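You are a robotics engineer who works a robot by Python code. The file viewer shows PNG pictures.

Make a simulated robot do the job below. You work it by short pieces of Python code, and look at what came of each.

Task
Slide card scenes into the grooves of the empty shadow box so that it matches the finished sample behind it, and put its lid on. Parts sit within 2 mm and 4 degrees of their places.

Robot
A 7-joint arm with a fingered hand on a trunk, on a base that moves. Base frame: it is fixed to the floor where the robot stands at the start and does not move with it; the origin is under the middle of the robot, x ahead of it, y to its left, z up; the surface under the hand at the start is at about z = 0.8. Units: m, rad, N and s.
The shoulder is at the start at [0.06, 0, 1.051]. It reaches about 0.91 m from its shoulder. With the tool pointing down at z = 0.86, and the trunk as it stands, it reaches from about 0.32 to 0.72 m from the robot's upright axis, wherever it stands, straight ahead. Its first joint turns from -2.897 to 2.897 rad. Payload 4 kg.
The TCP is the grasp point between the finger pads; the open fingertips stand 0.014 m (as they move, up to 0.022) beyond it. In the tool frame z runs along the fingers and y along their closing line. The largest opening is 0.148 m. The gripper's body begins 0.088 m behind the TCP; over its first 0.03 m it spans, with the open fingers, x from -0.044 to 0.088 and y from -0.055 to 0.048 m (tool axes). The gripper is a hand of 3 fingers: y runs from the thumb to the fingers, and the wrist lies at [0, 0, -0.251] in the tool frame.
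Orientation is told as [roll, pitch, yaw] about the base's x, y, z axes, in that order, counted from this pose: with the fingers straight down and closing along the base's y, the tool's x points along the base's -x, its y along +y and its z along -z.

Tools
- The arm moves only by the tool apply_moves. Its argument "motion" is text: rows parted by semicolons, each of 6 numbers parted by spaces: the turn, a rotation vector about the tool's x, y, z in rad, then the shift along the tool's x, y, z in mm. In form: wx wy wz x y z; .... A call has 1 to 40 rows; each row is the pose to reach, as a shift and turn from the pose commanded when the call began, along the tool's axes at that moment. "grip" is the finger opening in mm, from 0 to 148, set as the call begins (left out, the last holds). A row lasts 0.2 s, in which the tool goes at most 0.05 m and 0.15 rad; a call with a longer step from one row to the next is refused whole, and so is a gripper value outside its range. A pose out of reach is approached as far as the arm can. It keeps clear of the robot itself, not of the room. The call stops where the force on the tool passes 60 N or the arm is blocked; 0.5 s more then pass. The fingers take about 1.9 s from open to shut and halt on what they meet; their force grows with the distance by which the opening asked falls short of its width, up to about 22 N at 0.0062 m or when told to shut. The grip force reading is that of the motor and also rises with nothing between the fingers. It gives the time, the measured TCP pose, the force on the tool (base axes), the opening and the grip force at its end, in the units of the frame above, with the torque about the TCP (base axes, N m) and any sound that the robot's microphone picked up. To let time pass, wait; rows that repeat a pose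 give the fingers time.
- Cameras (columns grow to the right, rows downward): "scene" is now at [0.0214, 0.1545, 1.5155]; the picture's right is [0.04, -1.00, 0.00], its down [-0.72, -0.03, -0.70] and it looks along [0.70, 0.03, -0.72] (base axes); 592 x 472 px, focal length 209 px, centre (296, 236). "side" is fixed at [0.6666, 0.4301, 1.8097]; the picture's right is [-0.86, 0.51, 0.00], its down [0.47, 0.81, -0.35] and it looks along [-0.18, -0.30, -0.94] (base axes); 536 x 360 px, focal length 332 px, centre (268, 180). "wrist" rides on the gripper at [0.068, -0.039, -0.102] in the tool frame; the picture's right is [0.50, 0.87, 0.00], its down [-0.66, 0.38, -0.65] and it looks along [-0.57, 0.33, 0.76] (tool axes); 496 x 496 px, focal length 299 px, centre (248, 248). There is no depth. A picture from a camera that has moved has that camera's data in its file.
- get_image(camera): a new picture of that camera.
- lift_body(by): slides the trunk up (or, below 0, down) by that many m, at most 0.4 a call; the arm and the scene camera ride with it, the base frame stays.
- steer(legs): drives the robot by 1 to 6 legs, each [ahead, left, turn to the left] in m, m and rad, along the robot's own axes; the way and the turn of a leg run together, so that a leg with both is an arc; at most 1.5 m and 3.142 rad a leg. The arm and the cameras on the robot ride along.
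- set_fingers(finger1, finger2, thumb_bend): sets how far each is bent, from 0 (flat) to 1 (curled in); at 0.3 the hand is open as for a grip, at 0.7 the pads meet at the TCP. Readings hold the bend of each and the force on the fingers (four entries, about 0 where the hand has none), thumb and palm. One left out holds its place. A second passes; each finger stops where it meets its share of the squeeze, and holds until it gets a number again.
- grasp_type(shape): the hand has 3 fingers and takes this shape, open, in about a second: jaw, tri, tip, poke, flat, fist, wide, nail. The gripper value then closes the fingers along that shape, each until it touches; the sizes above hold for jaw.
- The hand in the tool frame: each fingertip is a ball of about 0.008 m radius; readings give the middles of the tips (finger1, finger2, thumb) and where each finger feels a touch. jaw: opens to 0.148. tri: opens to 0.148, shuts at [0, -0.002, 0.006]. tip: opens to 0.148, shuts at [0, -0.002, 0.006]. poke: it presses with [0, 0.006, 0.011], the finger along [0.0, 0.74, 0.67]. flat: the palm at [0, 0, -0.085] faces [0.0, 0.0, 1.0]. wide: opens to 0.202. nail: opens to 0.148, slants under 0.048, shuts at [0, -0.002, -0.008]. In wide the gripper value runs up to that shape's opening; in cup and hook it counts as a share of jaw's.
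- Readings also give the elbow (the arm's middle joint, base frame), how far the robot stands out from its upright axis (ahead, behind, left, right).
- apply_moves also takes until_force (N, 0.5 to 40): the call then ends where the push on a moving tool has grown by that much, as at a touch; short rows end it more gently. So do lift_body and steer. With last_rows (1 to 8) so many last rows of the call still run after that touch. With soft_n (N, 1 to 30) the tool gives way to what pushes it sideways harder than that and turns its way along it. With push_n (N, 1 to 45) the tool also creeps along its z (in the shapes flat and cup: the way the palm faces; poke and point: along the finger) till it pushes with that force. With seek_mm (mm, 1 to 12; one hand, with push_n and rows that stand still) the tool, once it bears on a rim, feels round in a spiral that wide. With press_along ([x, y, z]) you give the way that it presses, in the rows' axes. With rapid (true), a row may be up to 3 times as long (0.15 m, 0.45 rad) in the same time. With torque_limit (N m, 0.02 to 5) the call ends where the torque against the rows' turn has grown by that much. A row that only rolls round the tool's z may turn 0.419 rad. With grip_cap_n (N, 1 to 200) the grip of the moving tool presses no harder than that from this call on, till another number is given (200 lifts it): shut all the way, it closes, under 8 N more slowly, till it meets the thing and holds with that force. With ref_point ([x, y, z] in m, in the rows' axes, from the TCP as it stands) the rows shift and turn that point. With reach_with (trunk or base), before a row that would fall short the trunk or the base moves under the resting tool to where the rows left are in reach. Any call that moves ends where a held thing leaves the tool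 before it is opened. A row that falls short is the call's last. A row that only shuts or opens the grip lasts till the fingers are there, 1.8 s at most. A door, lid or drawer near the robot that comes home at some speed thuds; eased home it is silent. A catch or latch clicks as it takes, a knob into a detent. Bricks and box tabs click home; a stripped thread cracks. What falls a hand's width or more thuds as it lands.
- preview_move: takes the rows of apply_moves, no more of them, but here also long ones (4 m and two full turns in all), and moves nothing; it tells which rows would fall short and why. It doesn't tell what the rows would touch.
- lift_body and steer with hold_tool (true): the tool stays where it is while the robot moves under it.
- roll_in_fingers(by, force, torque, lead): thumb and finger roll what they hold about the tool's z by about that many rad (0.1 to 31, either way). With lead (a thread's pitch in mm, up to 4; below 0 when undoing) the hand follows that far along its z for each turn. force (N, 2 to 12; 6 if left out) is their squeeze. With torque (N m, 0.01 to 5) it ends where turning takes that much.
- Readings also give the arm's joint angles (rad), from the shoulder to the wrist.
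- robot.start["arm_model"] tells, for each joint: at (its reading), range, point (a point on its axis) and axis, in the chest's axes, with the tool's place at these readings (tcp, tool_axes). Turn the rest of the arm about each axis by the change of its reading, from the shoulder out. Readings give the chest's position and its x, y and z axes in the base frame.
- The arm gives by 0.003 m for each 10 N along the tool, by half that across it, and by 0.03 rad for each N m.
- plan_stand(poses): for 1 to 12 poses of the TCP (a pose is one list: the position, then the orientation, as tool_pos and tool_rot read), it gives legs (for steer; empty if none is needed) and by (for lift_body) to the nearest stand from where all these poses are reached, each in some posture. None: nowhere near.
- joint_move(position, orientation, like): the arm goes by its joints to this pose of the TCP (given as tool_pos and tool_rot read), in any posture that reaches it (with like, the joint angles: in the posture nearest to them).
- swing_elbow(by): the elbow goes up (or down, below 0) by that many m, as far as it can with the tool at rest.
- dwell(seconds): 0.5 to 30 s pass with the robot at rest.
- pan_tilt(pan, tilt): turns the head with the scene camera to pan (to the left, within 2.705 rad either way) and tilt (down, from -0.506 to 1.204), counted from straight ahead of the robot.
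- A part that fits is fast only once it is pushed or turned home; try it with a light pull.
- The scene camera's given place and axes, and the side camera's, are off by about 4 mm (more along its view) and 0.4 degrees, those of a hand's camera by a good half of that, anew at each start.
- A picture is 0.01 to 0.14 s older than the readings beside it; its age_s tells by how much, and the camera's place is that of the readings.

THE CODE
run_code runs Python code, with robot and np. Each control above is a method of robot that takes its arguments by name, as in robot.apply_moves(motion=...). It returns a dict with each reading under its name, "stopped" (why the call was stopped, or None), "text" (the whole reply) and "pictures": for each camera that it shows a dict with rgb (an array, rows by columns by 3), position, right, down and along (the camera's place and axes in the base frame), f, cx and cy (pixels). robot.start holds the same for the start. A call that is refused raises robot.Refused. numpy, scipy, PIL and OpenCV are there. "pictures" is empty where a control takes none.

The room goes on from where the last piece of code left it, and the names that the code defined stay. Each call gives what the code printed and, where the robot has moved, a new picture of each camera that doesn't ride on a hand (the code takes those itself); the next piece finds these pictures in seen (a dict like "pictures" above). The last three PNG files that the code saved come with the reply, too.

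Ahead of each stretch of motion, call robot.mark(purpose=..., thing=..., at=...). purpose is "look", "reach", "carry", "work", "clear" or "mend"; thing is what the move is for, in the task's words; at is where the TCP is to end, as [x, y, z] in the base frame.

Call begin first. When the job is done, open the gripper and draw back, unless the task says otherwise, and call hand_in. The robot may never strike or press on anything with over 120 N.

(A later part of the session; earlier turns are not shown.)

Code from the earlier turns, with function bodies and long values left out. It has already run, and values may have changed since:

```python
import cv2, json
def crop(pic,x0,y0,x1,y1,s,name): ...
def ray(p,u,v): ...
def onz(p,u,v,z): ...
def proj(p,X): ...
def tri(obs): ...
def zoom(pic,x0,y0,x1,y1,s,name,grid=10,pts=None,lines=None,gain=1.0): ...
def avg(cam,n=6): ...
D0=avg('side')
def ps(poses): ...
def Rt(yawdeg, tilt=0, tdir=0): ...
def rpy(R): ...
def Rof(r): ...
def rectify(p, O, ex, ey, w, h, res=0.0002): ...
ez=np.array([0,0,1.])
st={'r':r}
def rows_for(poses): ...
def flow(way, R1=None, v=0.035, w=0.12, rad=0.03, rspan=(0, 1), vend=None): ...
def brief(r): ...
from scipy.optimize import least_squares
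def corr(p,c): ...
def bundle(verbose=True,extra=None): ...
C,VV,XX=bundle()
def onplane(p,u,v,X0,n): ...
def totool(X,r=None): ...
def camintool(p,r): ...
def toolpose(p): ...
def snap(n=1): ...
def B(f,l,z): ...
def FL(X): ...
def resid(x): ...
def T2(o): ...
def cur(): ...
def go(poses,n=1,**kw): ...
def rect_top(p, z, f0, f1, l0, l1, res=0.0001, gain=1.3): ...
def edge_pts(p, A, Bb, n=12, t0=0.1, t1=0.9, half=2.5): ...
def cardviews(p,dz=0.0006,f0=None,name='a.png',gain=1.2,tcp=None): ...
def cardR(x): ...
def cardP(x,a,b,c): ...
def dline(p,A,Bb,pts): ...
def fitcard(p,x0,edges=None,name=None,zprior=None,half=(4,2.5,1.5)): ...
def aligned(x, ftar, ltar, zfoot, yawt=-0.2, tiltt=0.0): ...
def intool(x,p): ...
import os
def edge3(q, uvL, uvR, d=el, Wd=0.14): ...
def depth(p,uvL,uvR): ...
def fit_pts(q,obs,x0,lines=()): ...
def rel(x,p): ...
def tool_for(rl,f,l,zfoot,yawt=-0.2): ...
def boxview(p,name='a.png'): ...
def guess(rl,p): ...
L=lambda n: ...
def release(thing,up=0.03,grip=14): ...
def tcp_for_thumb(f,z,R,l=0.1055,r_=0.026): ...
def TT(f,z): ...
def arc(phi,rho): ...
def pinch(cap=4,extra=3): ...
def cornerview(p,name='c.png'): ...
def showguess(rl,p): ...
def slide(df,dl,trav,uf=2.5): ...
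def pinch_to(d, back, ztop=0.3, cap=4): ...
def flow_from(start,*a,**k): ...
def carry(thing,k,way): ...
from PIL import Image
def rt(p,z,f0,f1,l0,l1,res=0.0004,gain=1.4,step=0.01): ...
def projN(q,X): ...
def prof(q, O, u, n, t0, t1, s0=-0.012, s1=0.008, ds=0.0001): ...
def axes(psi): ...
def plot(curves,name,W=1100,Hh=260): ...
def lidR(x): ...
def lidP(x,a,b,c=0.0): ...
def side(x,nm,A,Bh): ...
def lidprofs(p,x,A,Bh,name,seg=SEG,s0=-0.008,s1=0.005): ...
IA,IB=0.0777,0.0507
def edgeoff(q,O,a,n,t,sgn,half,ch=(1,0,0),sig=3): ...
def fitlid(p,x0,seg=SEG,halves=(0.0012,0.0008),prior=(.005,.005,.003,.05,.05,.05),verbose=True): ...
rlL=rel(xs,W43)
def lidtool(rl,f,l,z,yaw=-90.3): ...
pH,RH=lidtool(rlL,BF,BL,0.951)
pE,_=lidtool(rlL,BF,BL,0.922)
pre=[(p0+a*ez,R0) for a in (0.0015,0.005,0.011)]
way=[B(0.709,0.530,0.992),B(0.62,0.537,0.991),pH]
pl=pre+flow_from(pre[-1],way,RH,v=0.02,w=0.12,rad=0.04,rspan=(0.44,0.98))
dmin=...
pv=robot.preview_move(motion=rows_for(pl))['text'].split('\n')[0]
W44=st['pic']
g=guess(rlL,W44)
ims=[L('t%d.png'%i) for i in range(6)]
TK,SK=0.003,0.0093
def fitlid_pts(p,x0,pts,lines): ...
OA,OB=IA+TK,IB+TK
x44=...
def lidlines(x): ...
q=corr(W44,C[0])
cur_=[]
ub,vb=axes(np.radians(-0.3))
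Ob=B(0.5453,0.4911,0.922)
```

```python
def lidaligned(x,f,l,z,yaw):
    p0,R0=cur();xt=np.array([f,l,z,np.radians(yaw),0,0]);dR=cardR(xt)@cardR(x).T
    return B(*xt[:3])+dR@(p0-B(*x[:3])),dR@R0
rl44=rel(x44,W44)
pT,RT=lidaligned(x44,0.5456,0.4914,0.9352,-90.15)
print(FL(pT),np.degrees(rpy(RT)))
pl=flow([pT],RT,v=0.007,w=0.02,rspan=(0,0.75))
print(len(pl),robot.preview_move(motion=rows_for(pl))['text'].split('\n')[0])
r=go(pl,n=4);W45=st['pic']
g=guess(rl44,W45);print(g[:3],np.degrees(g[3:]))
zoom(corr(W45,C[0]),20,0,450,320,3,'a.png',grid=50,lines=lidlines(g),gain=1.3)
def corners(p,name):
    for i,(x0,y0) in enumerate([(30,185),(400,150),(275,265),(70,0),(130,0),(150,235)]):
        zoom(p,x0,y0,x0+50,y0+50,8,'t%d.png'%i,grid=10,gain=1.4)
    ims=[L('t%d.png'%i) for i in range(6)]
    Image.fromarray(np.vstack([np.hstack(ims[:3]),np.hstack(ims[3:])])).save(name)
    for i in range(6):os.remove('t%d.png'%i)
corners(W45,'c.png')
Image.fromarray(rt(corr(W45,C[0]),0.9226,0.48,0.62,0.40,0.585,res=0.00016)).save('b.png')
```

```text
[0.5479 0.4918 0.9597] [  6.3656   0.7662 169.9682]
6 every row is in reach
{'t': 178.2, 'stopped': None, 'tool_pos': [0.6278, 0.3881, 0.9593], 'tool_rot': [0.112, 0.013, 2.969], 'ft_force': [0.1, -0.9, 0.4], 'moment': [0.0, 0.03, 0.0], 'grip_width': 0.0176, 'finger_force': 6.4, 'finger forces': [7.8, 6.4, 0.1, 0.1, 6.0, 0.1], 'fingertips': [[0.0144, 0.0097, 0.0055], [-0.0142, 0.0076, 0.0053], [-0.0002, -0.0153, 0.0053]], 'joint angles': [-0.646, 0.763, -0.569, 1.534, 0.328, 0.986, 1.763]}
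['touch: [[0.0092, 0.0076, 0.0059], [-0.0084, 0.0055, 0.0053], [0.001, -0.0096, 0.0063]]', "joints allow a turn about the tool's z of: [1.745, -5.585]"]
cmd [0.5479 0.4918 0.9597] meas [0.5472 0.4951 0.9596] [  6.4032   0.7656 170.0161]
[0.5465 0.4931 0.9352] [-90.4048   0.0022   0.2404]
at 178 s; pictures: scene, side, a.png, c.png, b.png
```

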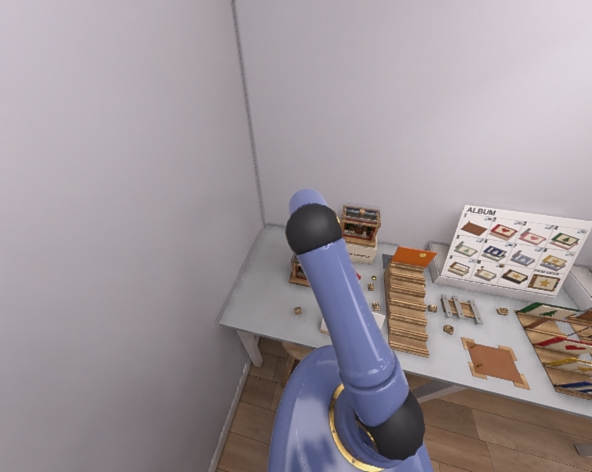

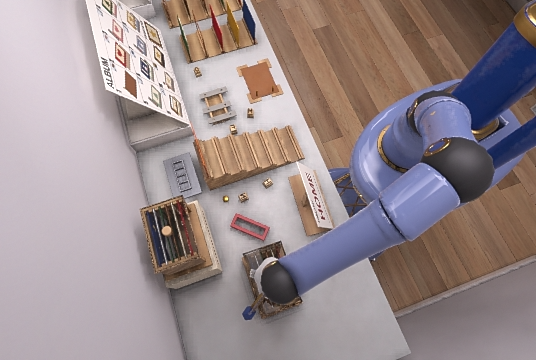

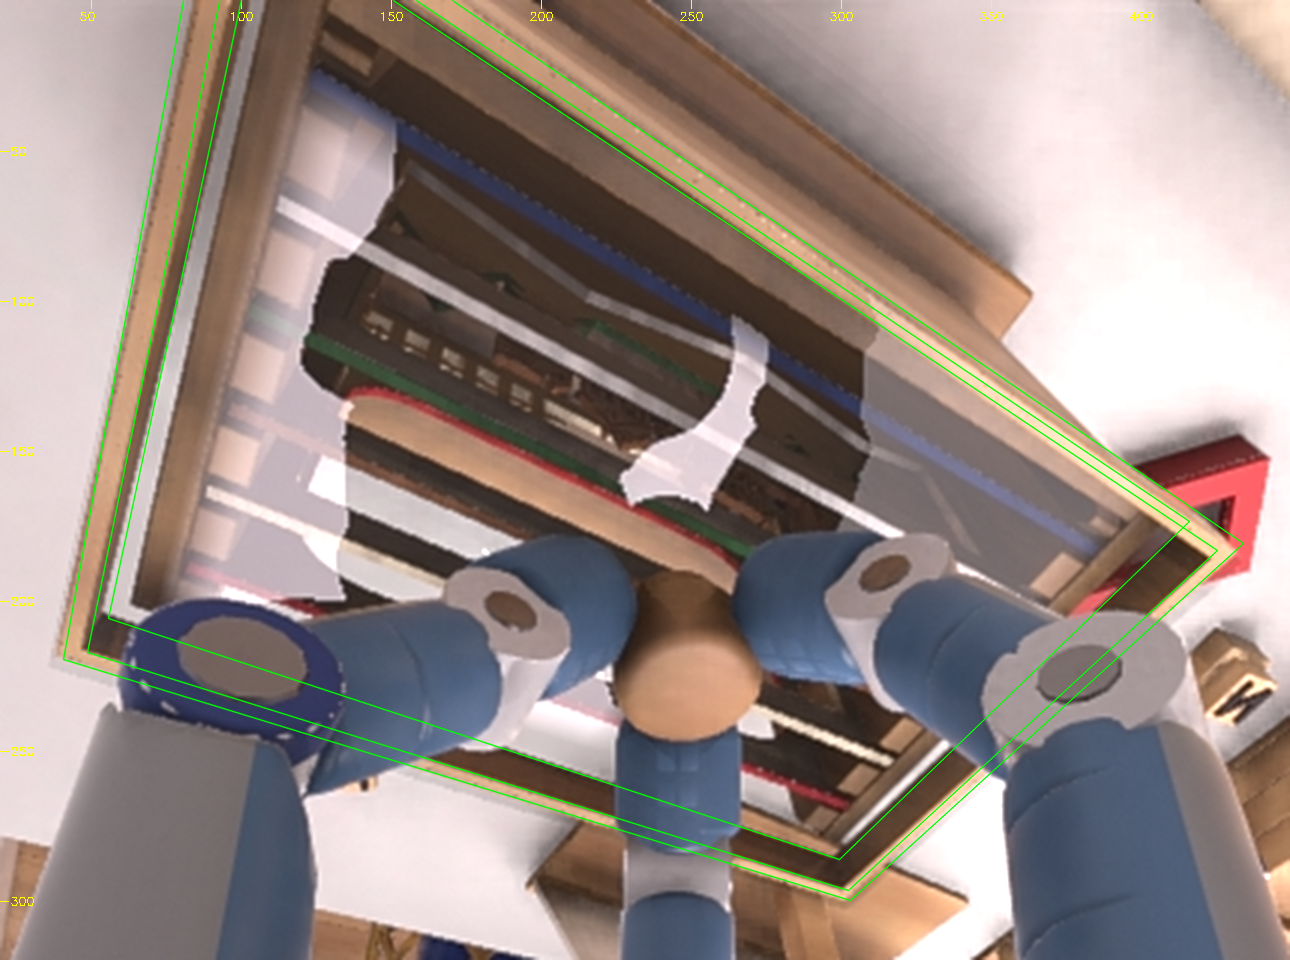

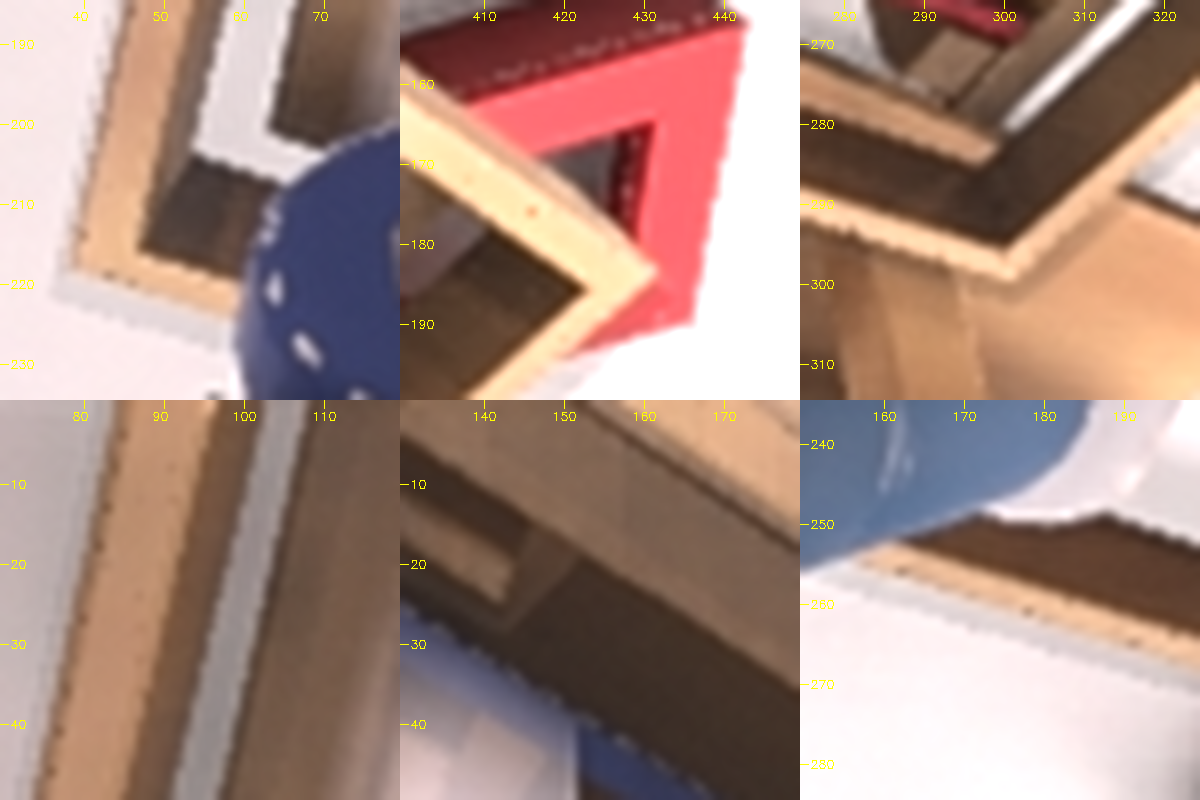

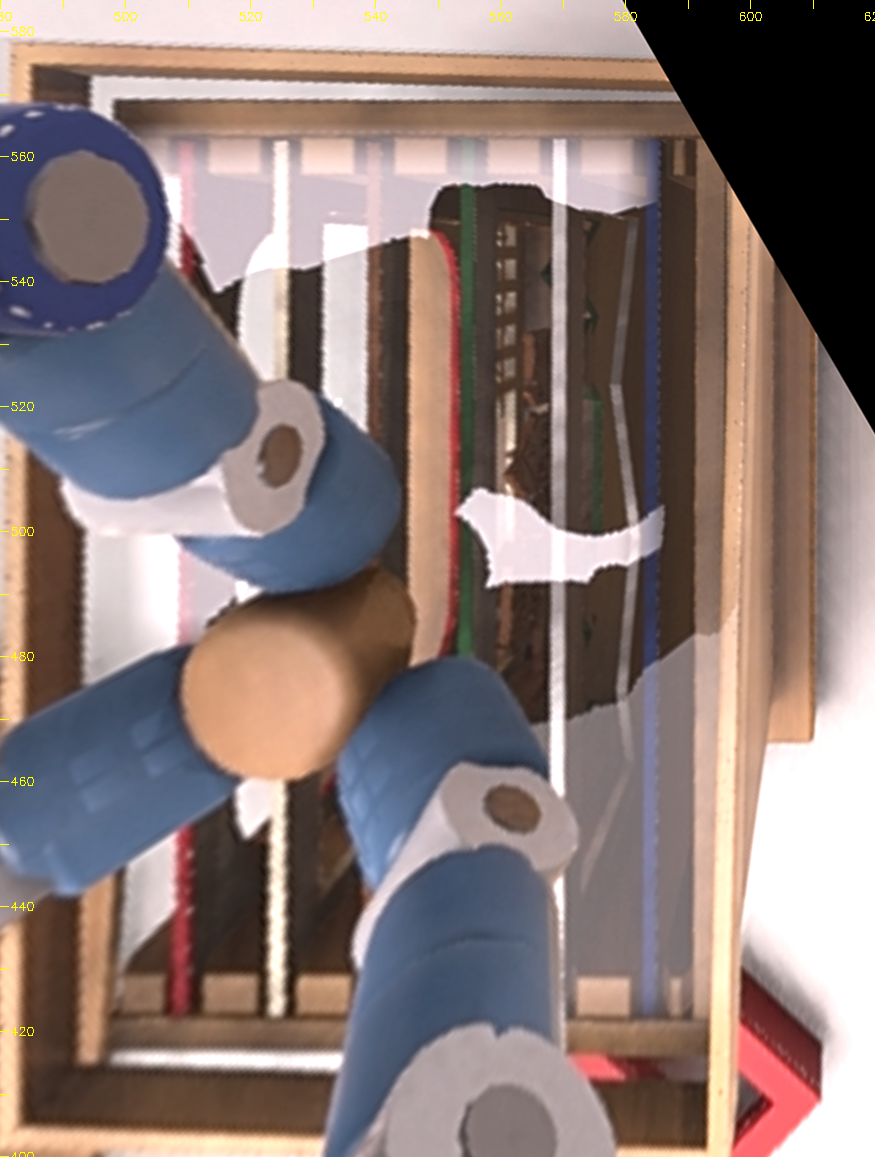

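```python
x45=fitlid_pts(W45,g,[((-IA,-IB,0),(46.8,215.5)),((-OA,-OB,0),(38.2,218)),((-IA,-IB,-SK),(53.3,203.7)),((IA,IB,0),(423,185.7)),((OA,OB,0),(431.6,183.5)),((IA,-IB,0),(300.3,295.5)),((OA,-OB,0),(301.3,299.8)),((IA,-IB,-SK),(297.7,285.3))],
 [((-OA,-OB,0),(-OA,OB,0),[(84.2,0),(73.7,49)]),((-IA,-IB,0),(-IA,IB,0),[(96,0),(84.8,49)]),((-IA,-IB,-SK),(-IA,IB,-SK),[(102,0),(91.3,49)]),((-IA,IB,0),(IA,IB,0),[(156.5,0),(179.5,16.3)])])
x45b=fitlid(W45,x45,halves=(0.0007,0.0006))
def boxprofs(p,f,l,z,yaw,name):
    q=corr(p,C[0]);cur_=[];ub,vb=axes(np.radians(yaw));Ob=B(f,l,z)
    for title,O,a,n,ts in [('left outer',Ob+0.0762*vb,ub,vb,[(-0.045,-0.03),(-0.03,-0.01),(-0.01,0.01),(0.01,0.03)]),('right outer',Ob-0.0762*vb,ub,-vb,[(-0.048,-0.035),(-0.035,-0.02),(0.027,0.033),(0.033,0.04)]),('back inner',Ob+0.0445*ub,vb,ub,[(-0.06,-0.04),(-0.04,-0.02),(0.01,0.03),(0.03,0.055)]),('front ends L,R',Ob-0.0495*ub,vb,-ub,[(0.074,0.0755),(-0.0745,-0.072),(-0.0695,-0.066)])]:
        cs=[]
        for t in ts:
            S,c=prof(q,O,a,n,*t,s0=-0.008,s1=0.005,ds=0.00005);cs.append((S,np.clip(c[:,0]-20,0,235)))
        cur_.append((title,cs))
    plot(cur_,name)
boxprofs(W45,0.5471,0.4926,0.9226,-0.15,'b.png')
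print(FL(corr(W45,C[0])['position']))
```

```text
lid [0.5463 0.4928 0.9352] [-91.45   0.74   0.48] sd [0.08 0.08 0.16 0.06 0.14 0.16] [ 0.2  0.3  0.5 -0.   0.6  0.4  0.3 -0.2  0.1 -0.1 -0.4  0.6 -0.8 -0.3 -0.8  0.3  0.4  0.   0.  -0.1 -0.4  0.5  0.1  0.3]
lid [0.5464 0.4928 0.9355] [-91.53   0.93   0.44] sd [0.05 0.08 0.17 0.06 0.17 0.12]
  res px [('+b', 0.52), ('+b', -0.05), ('+b', -0.02), ('+b', -0.24), ('+b', -0.06), ('+b', 0.01), ('+b', 0.23), ('-a', 0.14), ('-a', 0.04), ('-a', 0.01), ('-a', -0.05), ('-a', -0.09), ('-a', -0.27), ('+a', -0.05), ('+a', 0.05), ('+a', 0.13), ('+a', 0.12), ('-b', -0.0), ('-b', -0.04), ('-b', -0.06), ('-b', -0.12), ('-b', -0.13)]
[0.6133 0.5451 1.0576]
at 178 s; pictures: b.png
```

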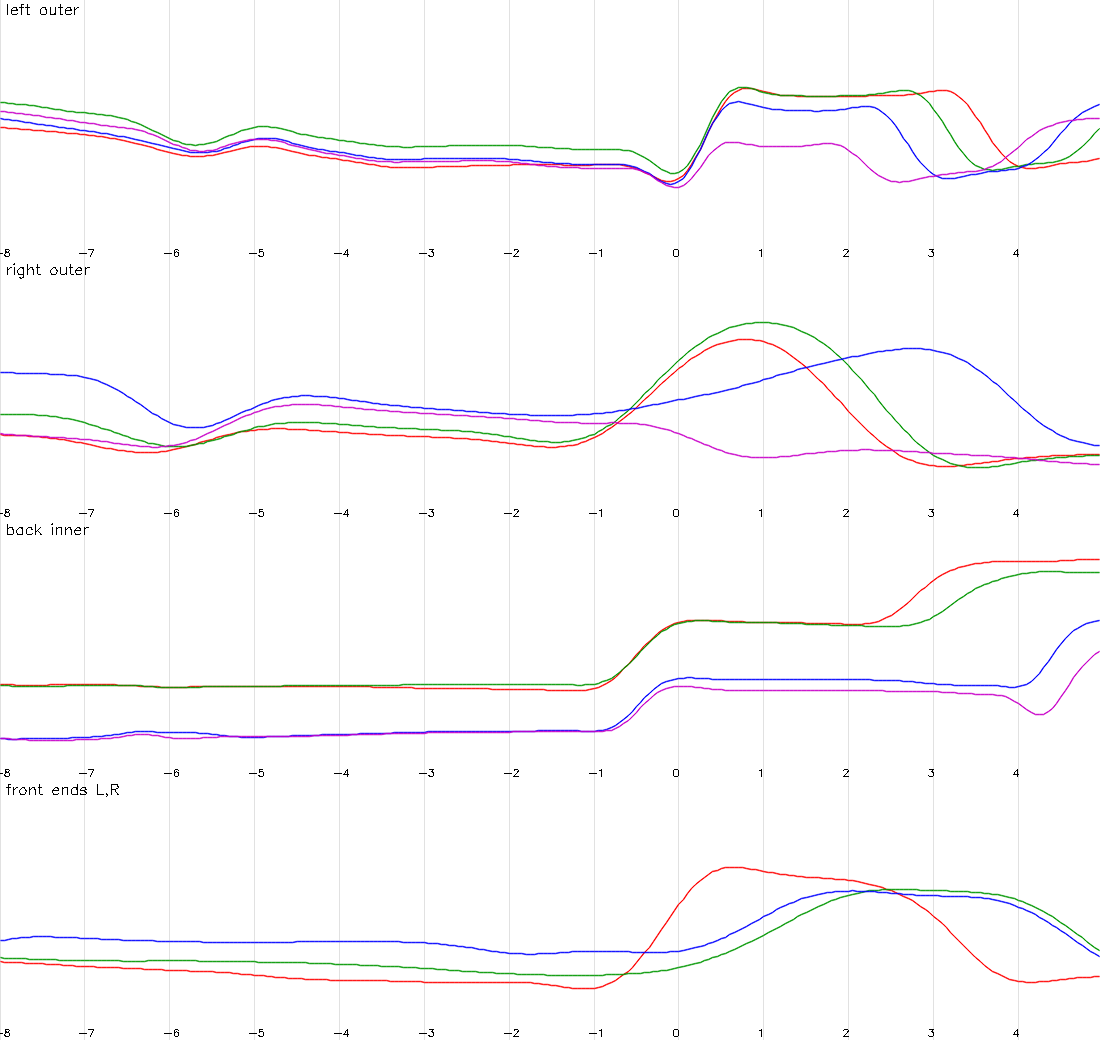

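```python
xm=(x45+x45b)/2
pT,RT=lidaligned(xm,0.5466,0.4928,0.9348,-89.95)
print(FL(pT),np.degrees(rpy(RT)))
pl=[(pT,RT)]+[(pT-a*0.001*ez,RT) for a in (0.7,2,3.5,5.5,8,10.5,12.5,14.5)]
print(len(pl),robot.preview_move(motion=rows_for(pl))['text'].split('\n')[0])
r=go(pl,until_force=4,n=4);W46=st['pic']
rl45=rel(xm,W45);g=guess(rl45,W46);print(g[:3],np.degrees(g[3:]))
zoom(corr(W46,C[0]),20,0,450,320,3,'a.png',grid=50,gain=1.3)
corners(W46,'c.png')
Image.fromarray(rt(corr(W46,C[0]),0.9226,0.48,0.62,0.40,0.585,res=0.00016)).save('b.png')
```

```text
[0.5484 0.4922 0.9592] [  7.1886   0.2768 171.5223]
9 every row is in reach
{'t': 180.9, 'stopped': "stopped in row 9: the force on the tool changed by as much as was asked; the commanded pose now lies on the row's line, as far along as the tool got", 'tool_pos': [0.6289, 0.3868, 0.9451], 'tool_rot': [0.126, 0.009, 2.991], 'ft_force': [-0.2, 0.4, 0.6], 'moment': [-0.04, 0.01, -0.02], 'grip_width': 0.0173, 'finger_force': 7.3, 'finger forces': [8.5, 6.8, 0.0, 0.0, 5.8, 0.0], 'fingertips': [[0.0144, 0.0097, 0.0055], [-0.0139, 0.0091, 0.0063], [-0.0002, -0.0153, 0.0053]], 'joint angles': [-0.644, 0.791, -0.559, 1.529, 0.325, 0.969, 1.751]}
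['touch: [[0.0088, 0.0074, 0.007], [-0.0089, 0.0059, 0.0063], [0.0009, -0.0099, 0.0061]]', "joints allow a turn about the tool's z of: [1.745, -5.585]", "stopped in row 9: the force on the tool changed by as much as was asked; the commanded pose now lies on the row's line, as far along as the tool got"]
cmd [0.5479 0.4929 0.9459] meas [0.5479 0.4929 0.9459] [  7.2589   0.4092 171.345 ]
[0.5464 0.4892 0.9221] [-90.1753  -0.0286   0.1347]
at 181 s; pictures: scene, side, a.png, c.png, b.png
```

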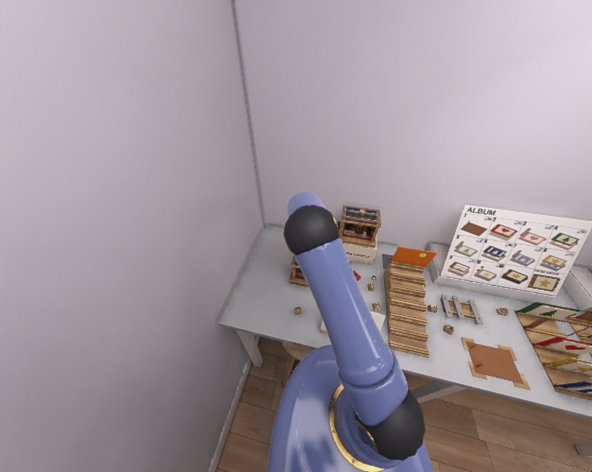

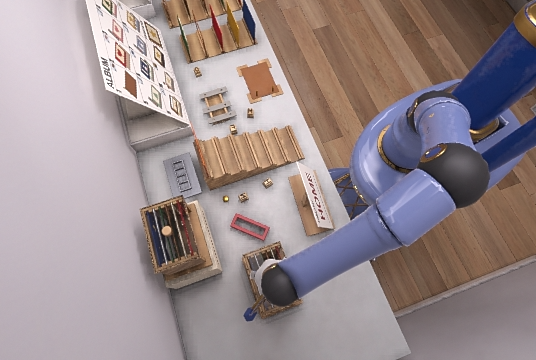

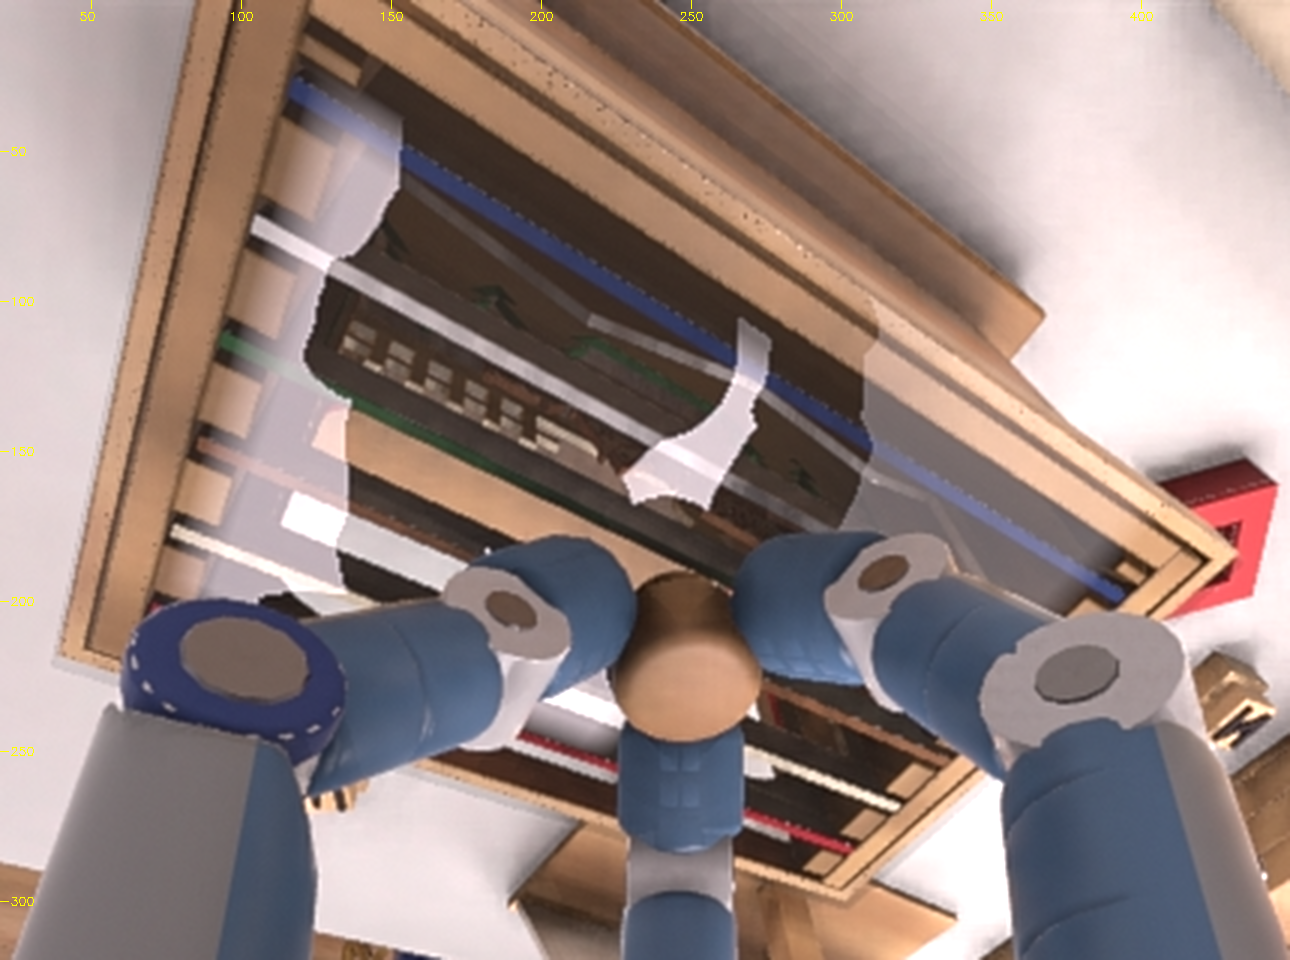

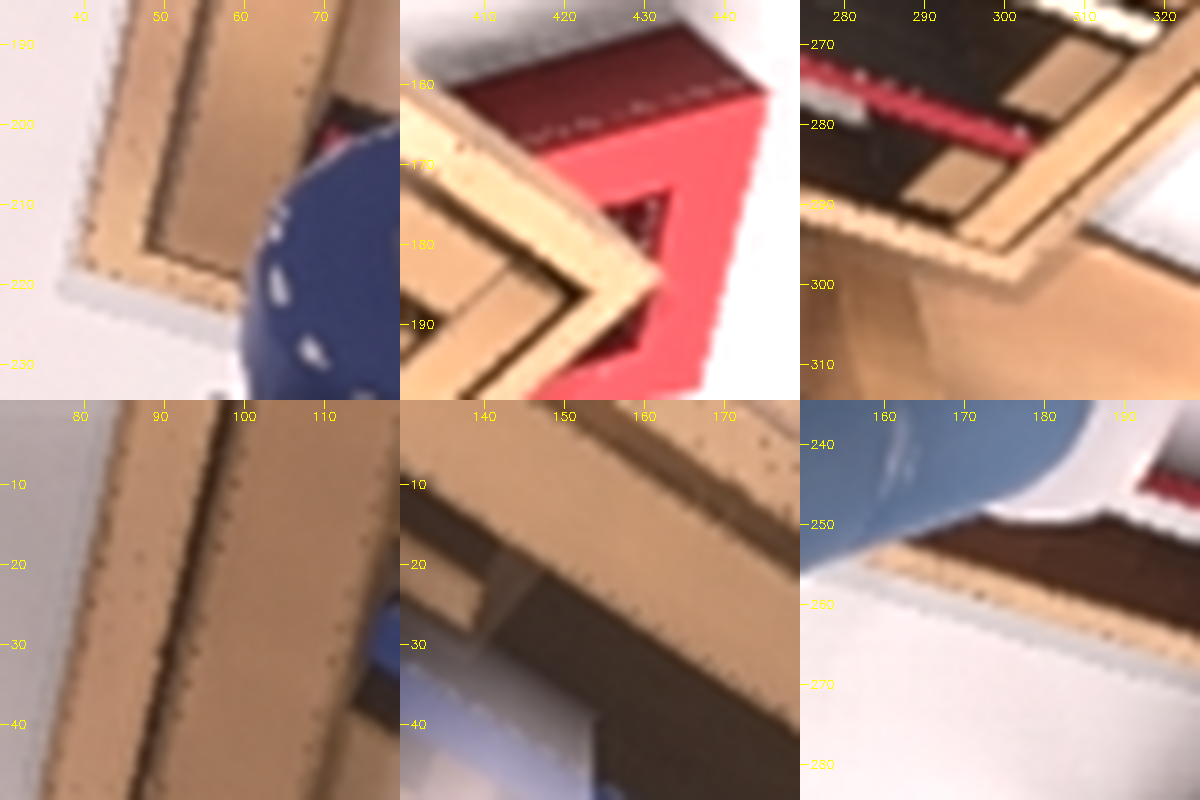

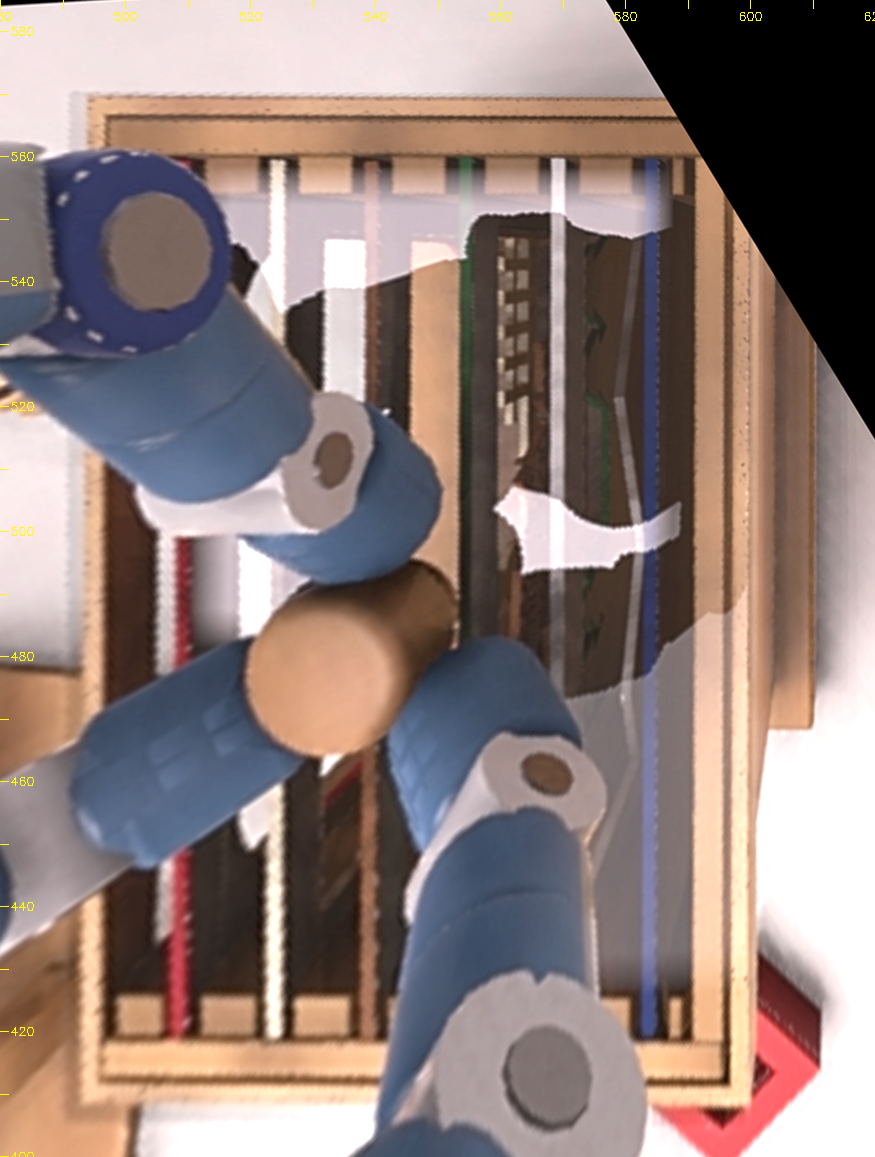

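```python
p0,R0=cur()
robot.mark(purpose="work",thing="lid",at=(p0-0.001*ez).tolist())
r=go([(p0-a*0.001*ez,R0) for a in (1.2,2.4,3.2)],until_force=7,n=4);W47=st['pic']
print([l for l in r['text'].split('\n') if 'sound' in l or 'heard' in l])
Image.fromarray(rt(corr(W47,C[0]),0.9226,0.48,0.62,0.40,0.585,res=0.00016)).save('b.png')
```

```text
{'t': 181.8, 'stopped': None, 'tool_pos': [0.6288, 0.3873, 0.9453], 'tool_rot': [0.124, 0.011, 2.991], 'ft_force': [-1.4, 0.2, 7.6], 'moment': [-0.06, -0.02, 0.01], 'grip_width': 0.0174, 'finger_force': 7.0, 'finger forces': [9.3, 7.1, 0.1, 0.1, 6.6, 0.1], 'fingertips': [[0.0144, 0.0097, 0.0055], [-0.0139, 0.0091, 0.0063], [-0.0002, -0.0153, 0.0053]], 'joint angles': [-0.644, 0.794, -0.559, 1.529, 0.325, 0.967, 1.751]}
['touch: [[0.0092, 0.0081, 0.0063], [-0.0092, 0.0073, 0.0065], [0.0009, -0.0088, 0.0063]]', "joints allow a turn about the tool's z of: [1.745, -5.585]"]
cmd [0.5479 0.4929 0.9427] meas [0.5476 0.4944 0.9451] [  7.3122   0.4571 171.4141]
[]
at 182 s; pictures: scene, side, b.png
```

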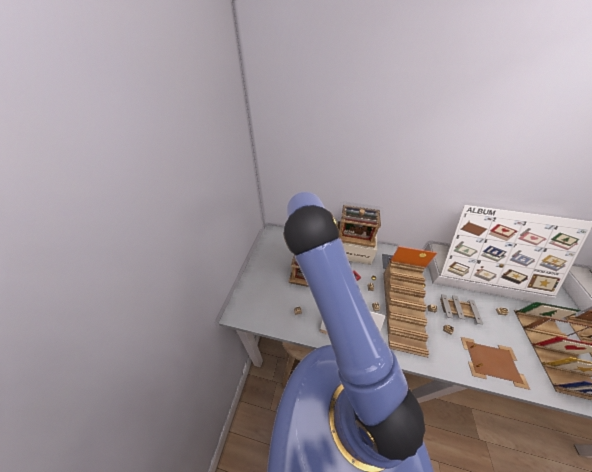

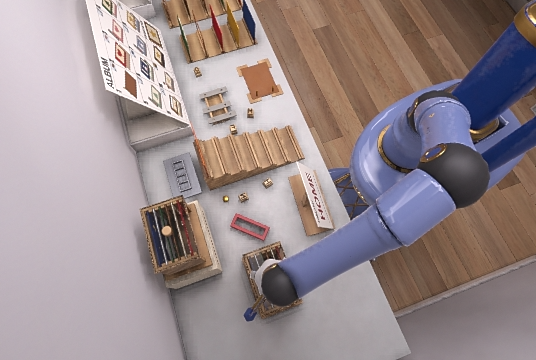

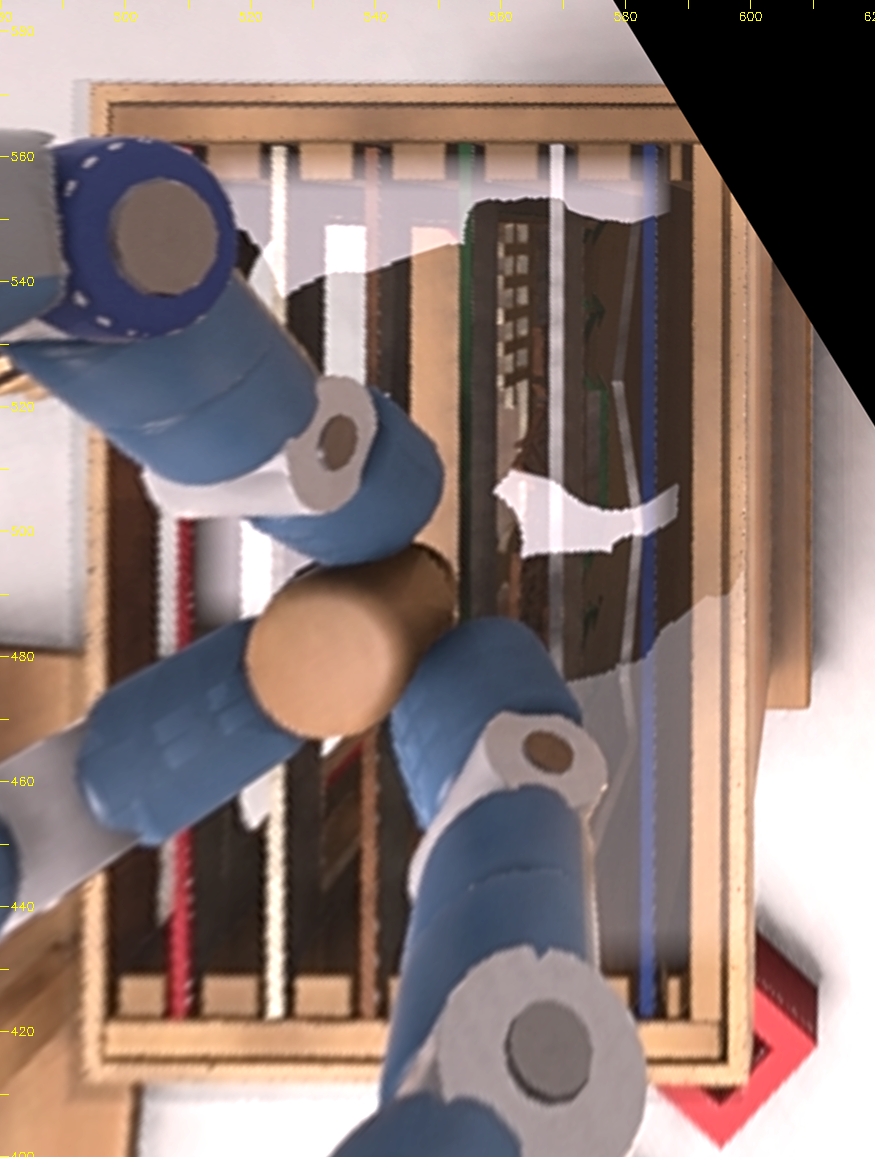

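```python
p0,R0=cur();pEnd=B(0.425,0.45,1.07)
robot.mark(purpose="clear",thing="lid",at=pEnd.tolist())
pre=[(p0+a*0.001*ez,R0) for a in (2.2,3.0,6,13)]
pl=pre+flow_from(pre[-1],[p0+0.085*ez,pEnd],Rt(-175),v=0.03,rad=0.05,rspan=(0.25,1.0))
pv=robot.preview_move(motion=rows_for(pl))['text'].split('\n')[0];print(len(pl),pv)
assert 'every row' in pv
r=go(pl,grip=36,n=4);W48=st['pic']
print([l for l in r['text'].split('\n') if 'sound' in l or 'heard' in l])
Df=avg('side',12);Sf=avg('scene',12)
zoom(Df,125,180,345,350,5,'a.png',grid=50,gain=1.2)
zoom(Sf,270,190,440,330,6,'b.png',grid=50,gain=1.2)
zoom(W48,0,0,496,496,2,'w.png',grid=50)
```

```text
13 every row is in reach
{'t': 184.7, 'stopped': None, 'tool_pos': [0.4989, 0.3658, 1.0706], 'tool_rot': [-0.001, 0.001, -3.051], 'ft_force': [0.1, -0.2, -0.2], 'moment': [0.0, 0.01, -0.03], 'grip_width': 0.0375, 'finger_force': 0.1, 'finger forces': [0.0, 0.0, 0.0, 0.0, 0.0, 0.0], 'fingertips': [[0.0237, 0.0131, 0.0062], [-0.0221, 0.0132, 0.0065], [0.0001, -0.0255, 0.0059]], 'joint angles': [-0.773, 0.197, -0.602, 1.972, 0.131, 1.011, 1.59]}
["joints allow a turn about the tool's z of: [2.269, -4.712]"]
cmd [0.425 0.45  1.07 ] meas [0.4245 0.4493 1.0707] [   0.0264   -0.0155 -174.7264]
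[]
side noise 1.1164390735205838
scene noise 1.0826558107524344
at 185 s; pictures: scene, side, a.png, b.png, w.png
```

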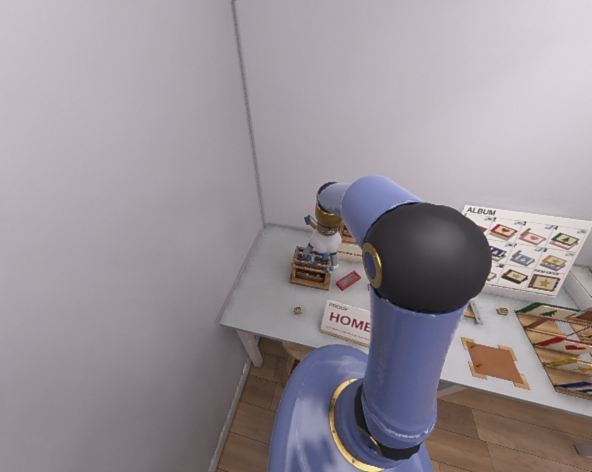

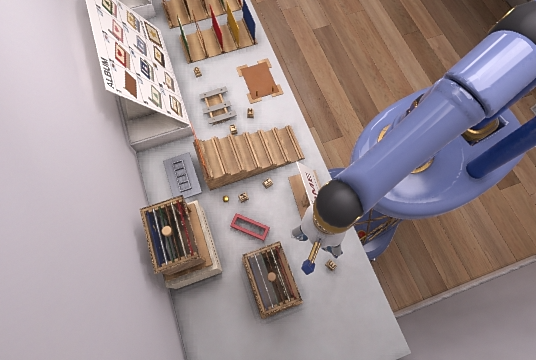

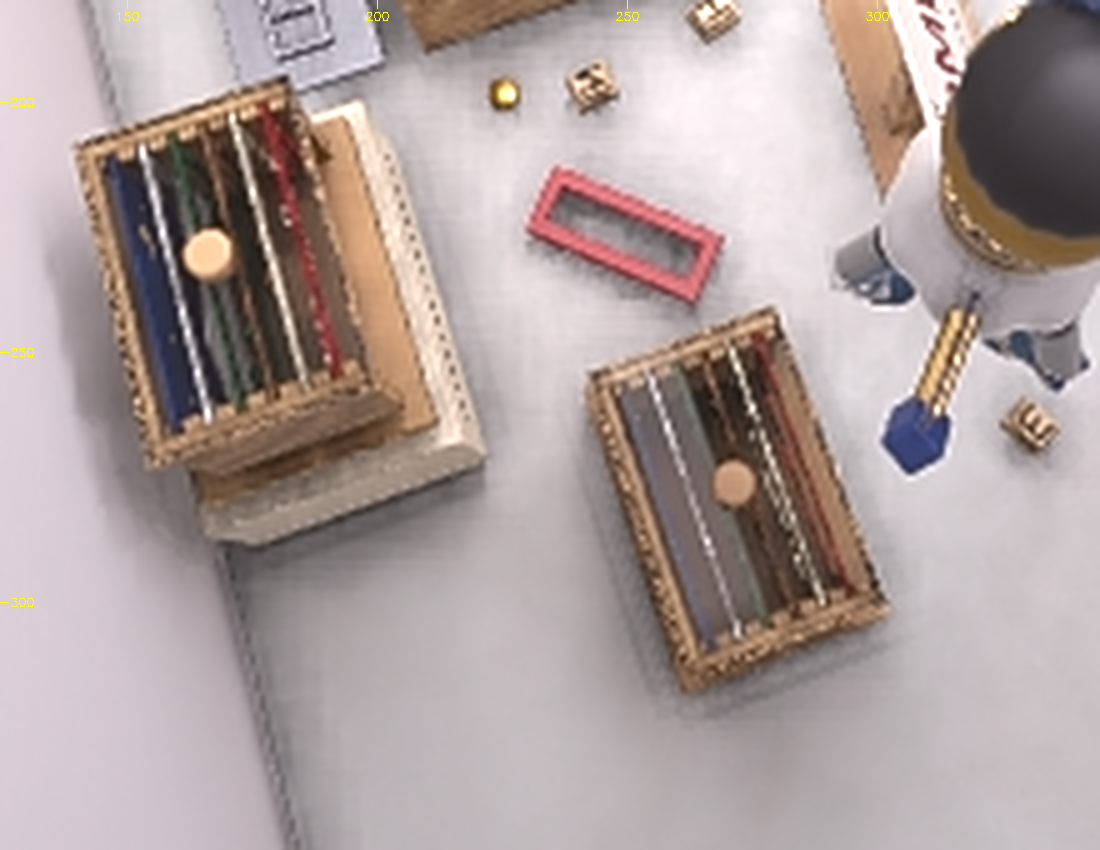

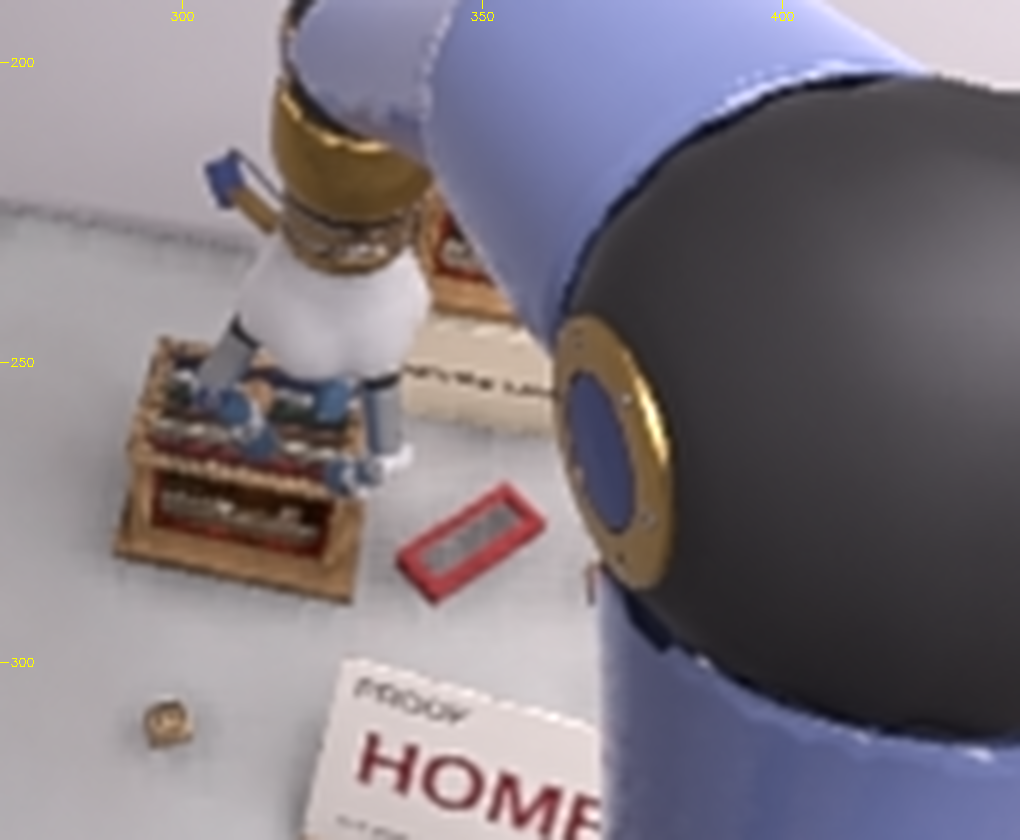

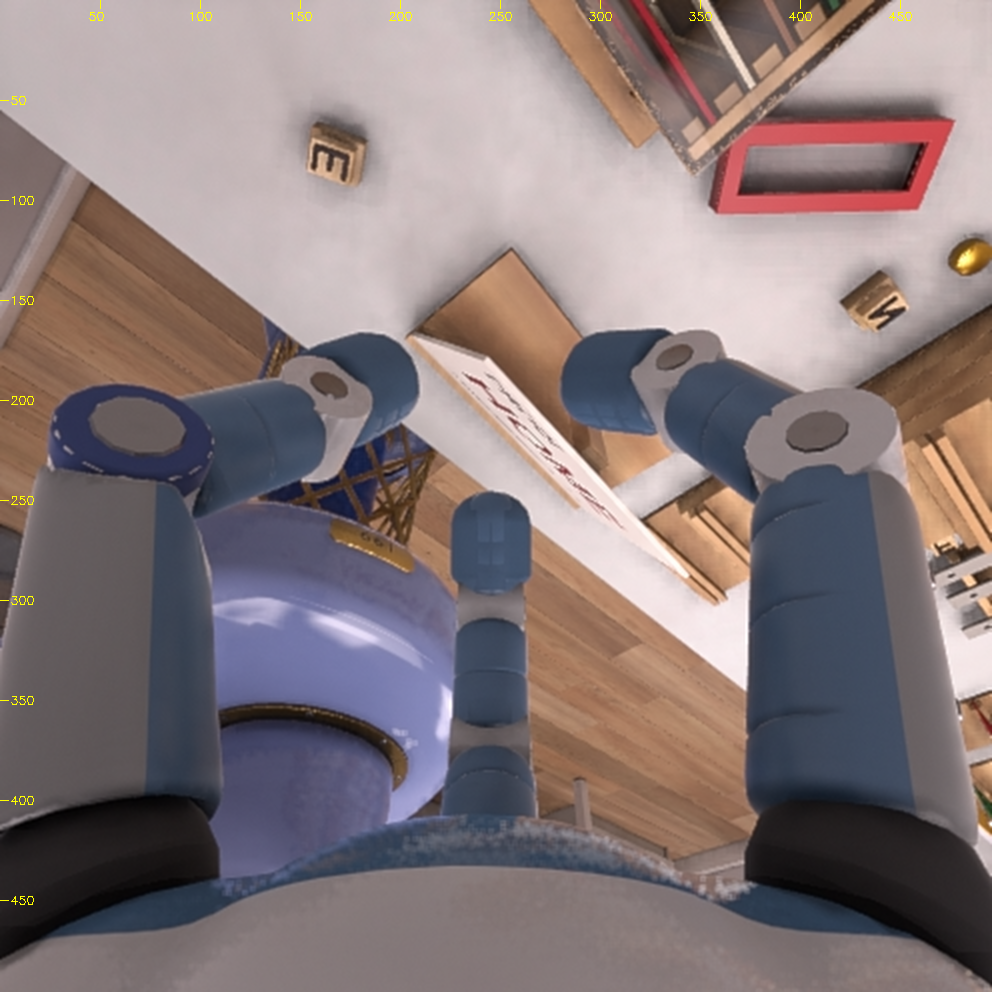

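```python
a=np.clip(np.asarray(D0['rgb'],float),0,255)[0:360,80:420];b=np.clip(np.asarray(Df['rgb'],float),0,255)[0:360,80:420]
Image.fromarray(cv2.resize(np.hstack([a,b]).astype(np.uint8),None,fx=2,fy=2,interpolation=cv2.INTER_CUBIC)).save('a.png')
Image.fromarray(rt(corr(W48,C[0]),0.9226,0.485,0.575,0.40,0.48,res=0.0001)).save('b.png')
```

```text
at 185 s; pictures: a.png, b.png
```

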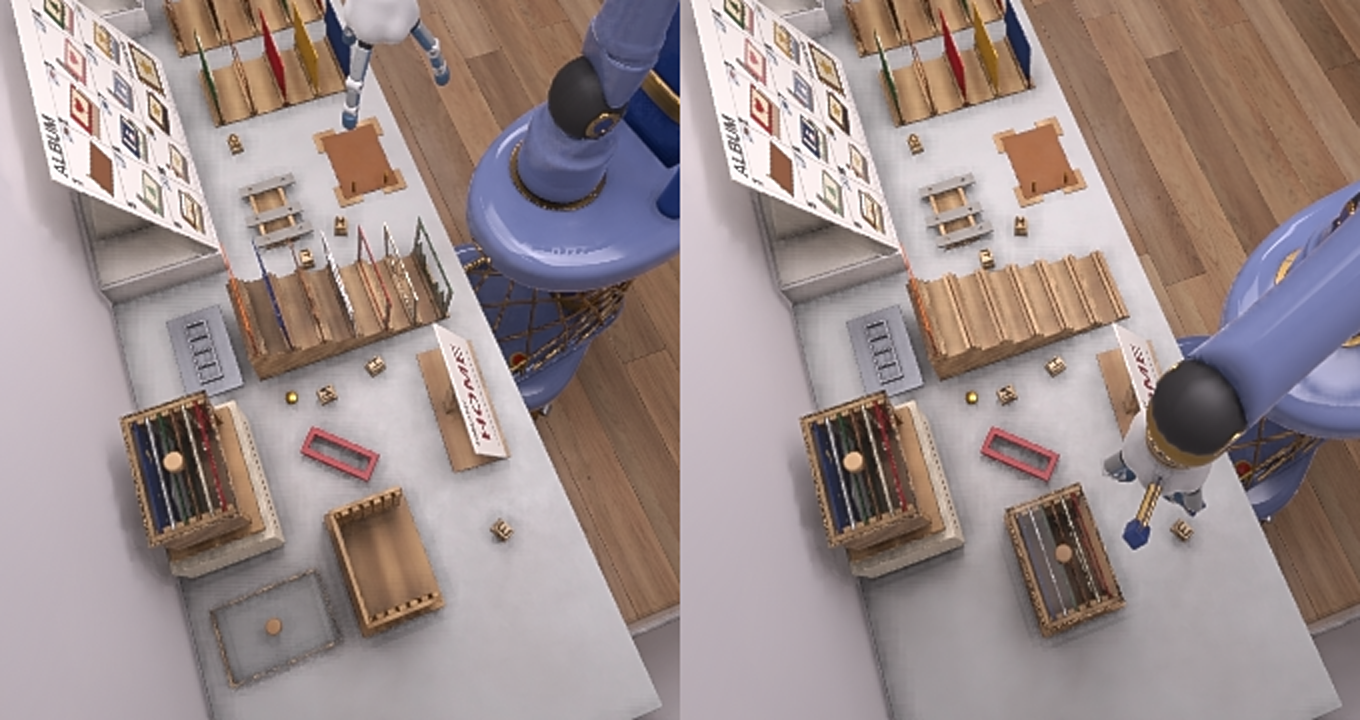

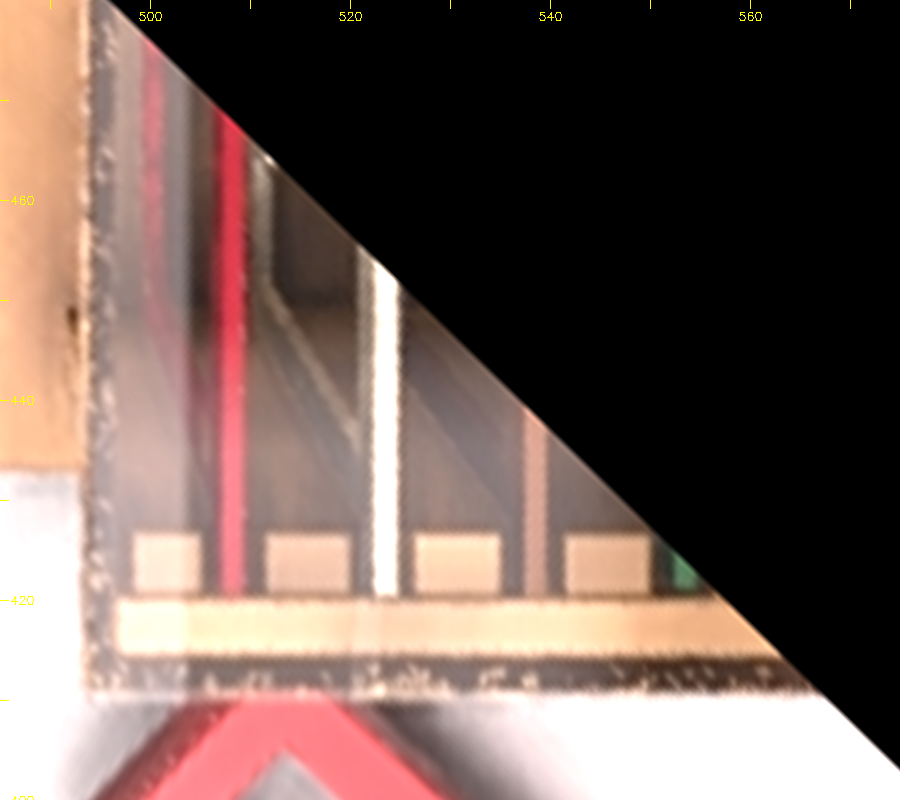

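Request:
hand_in()

```text
Handed in.
```

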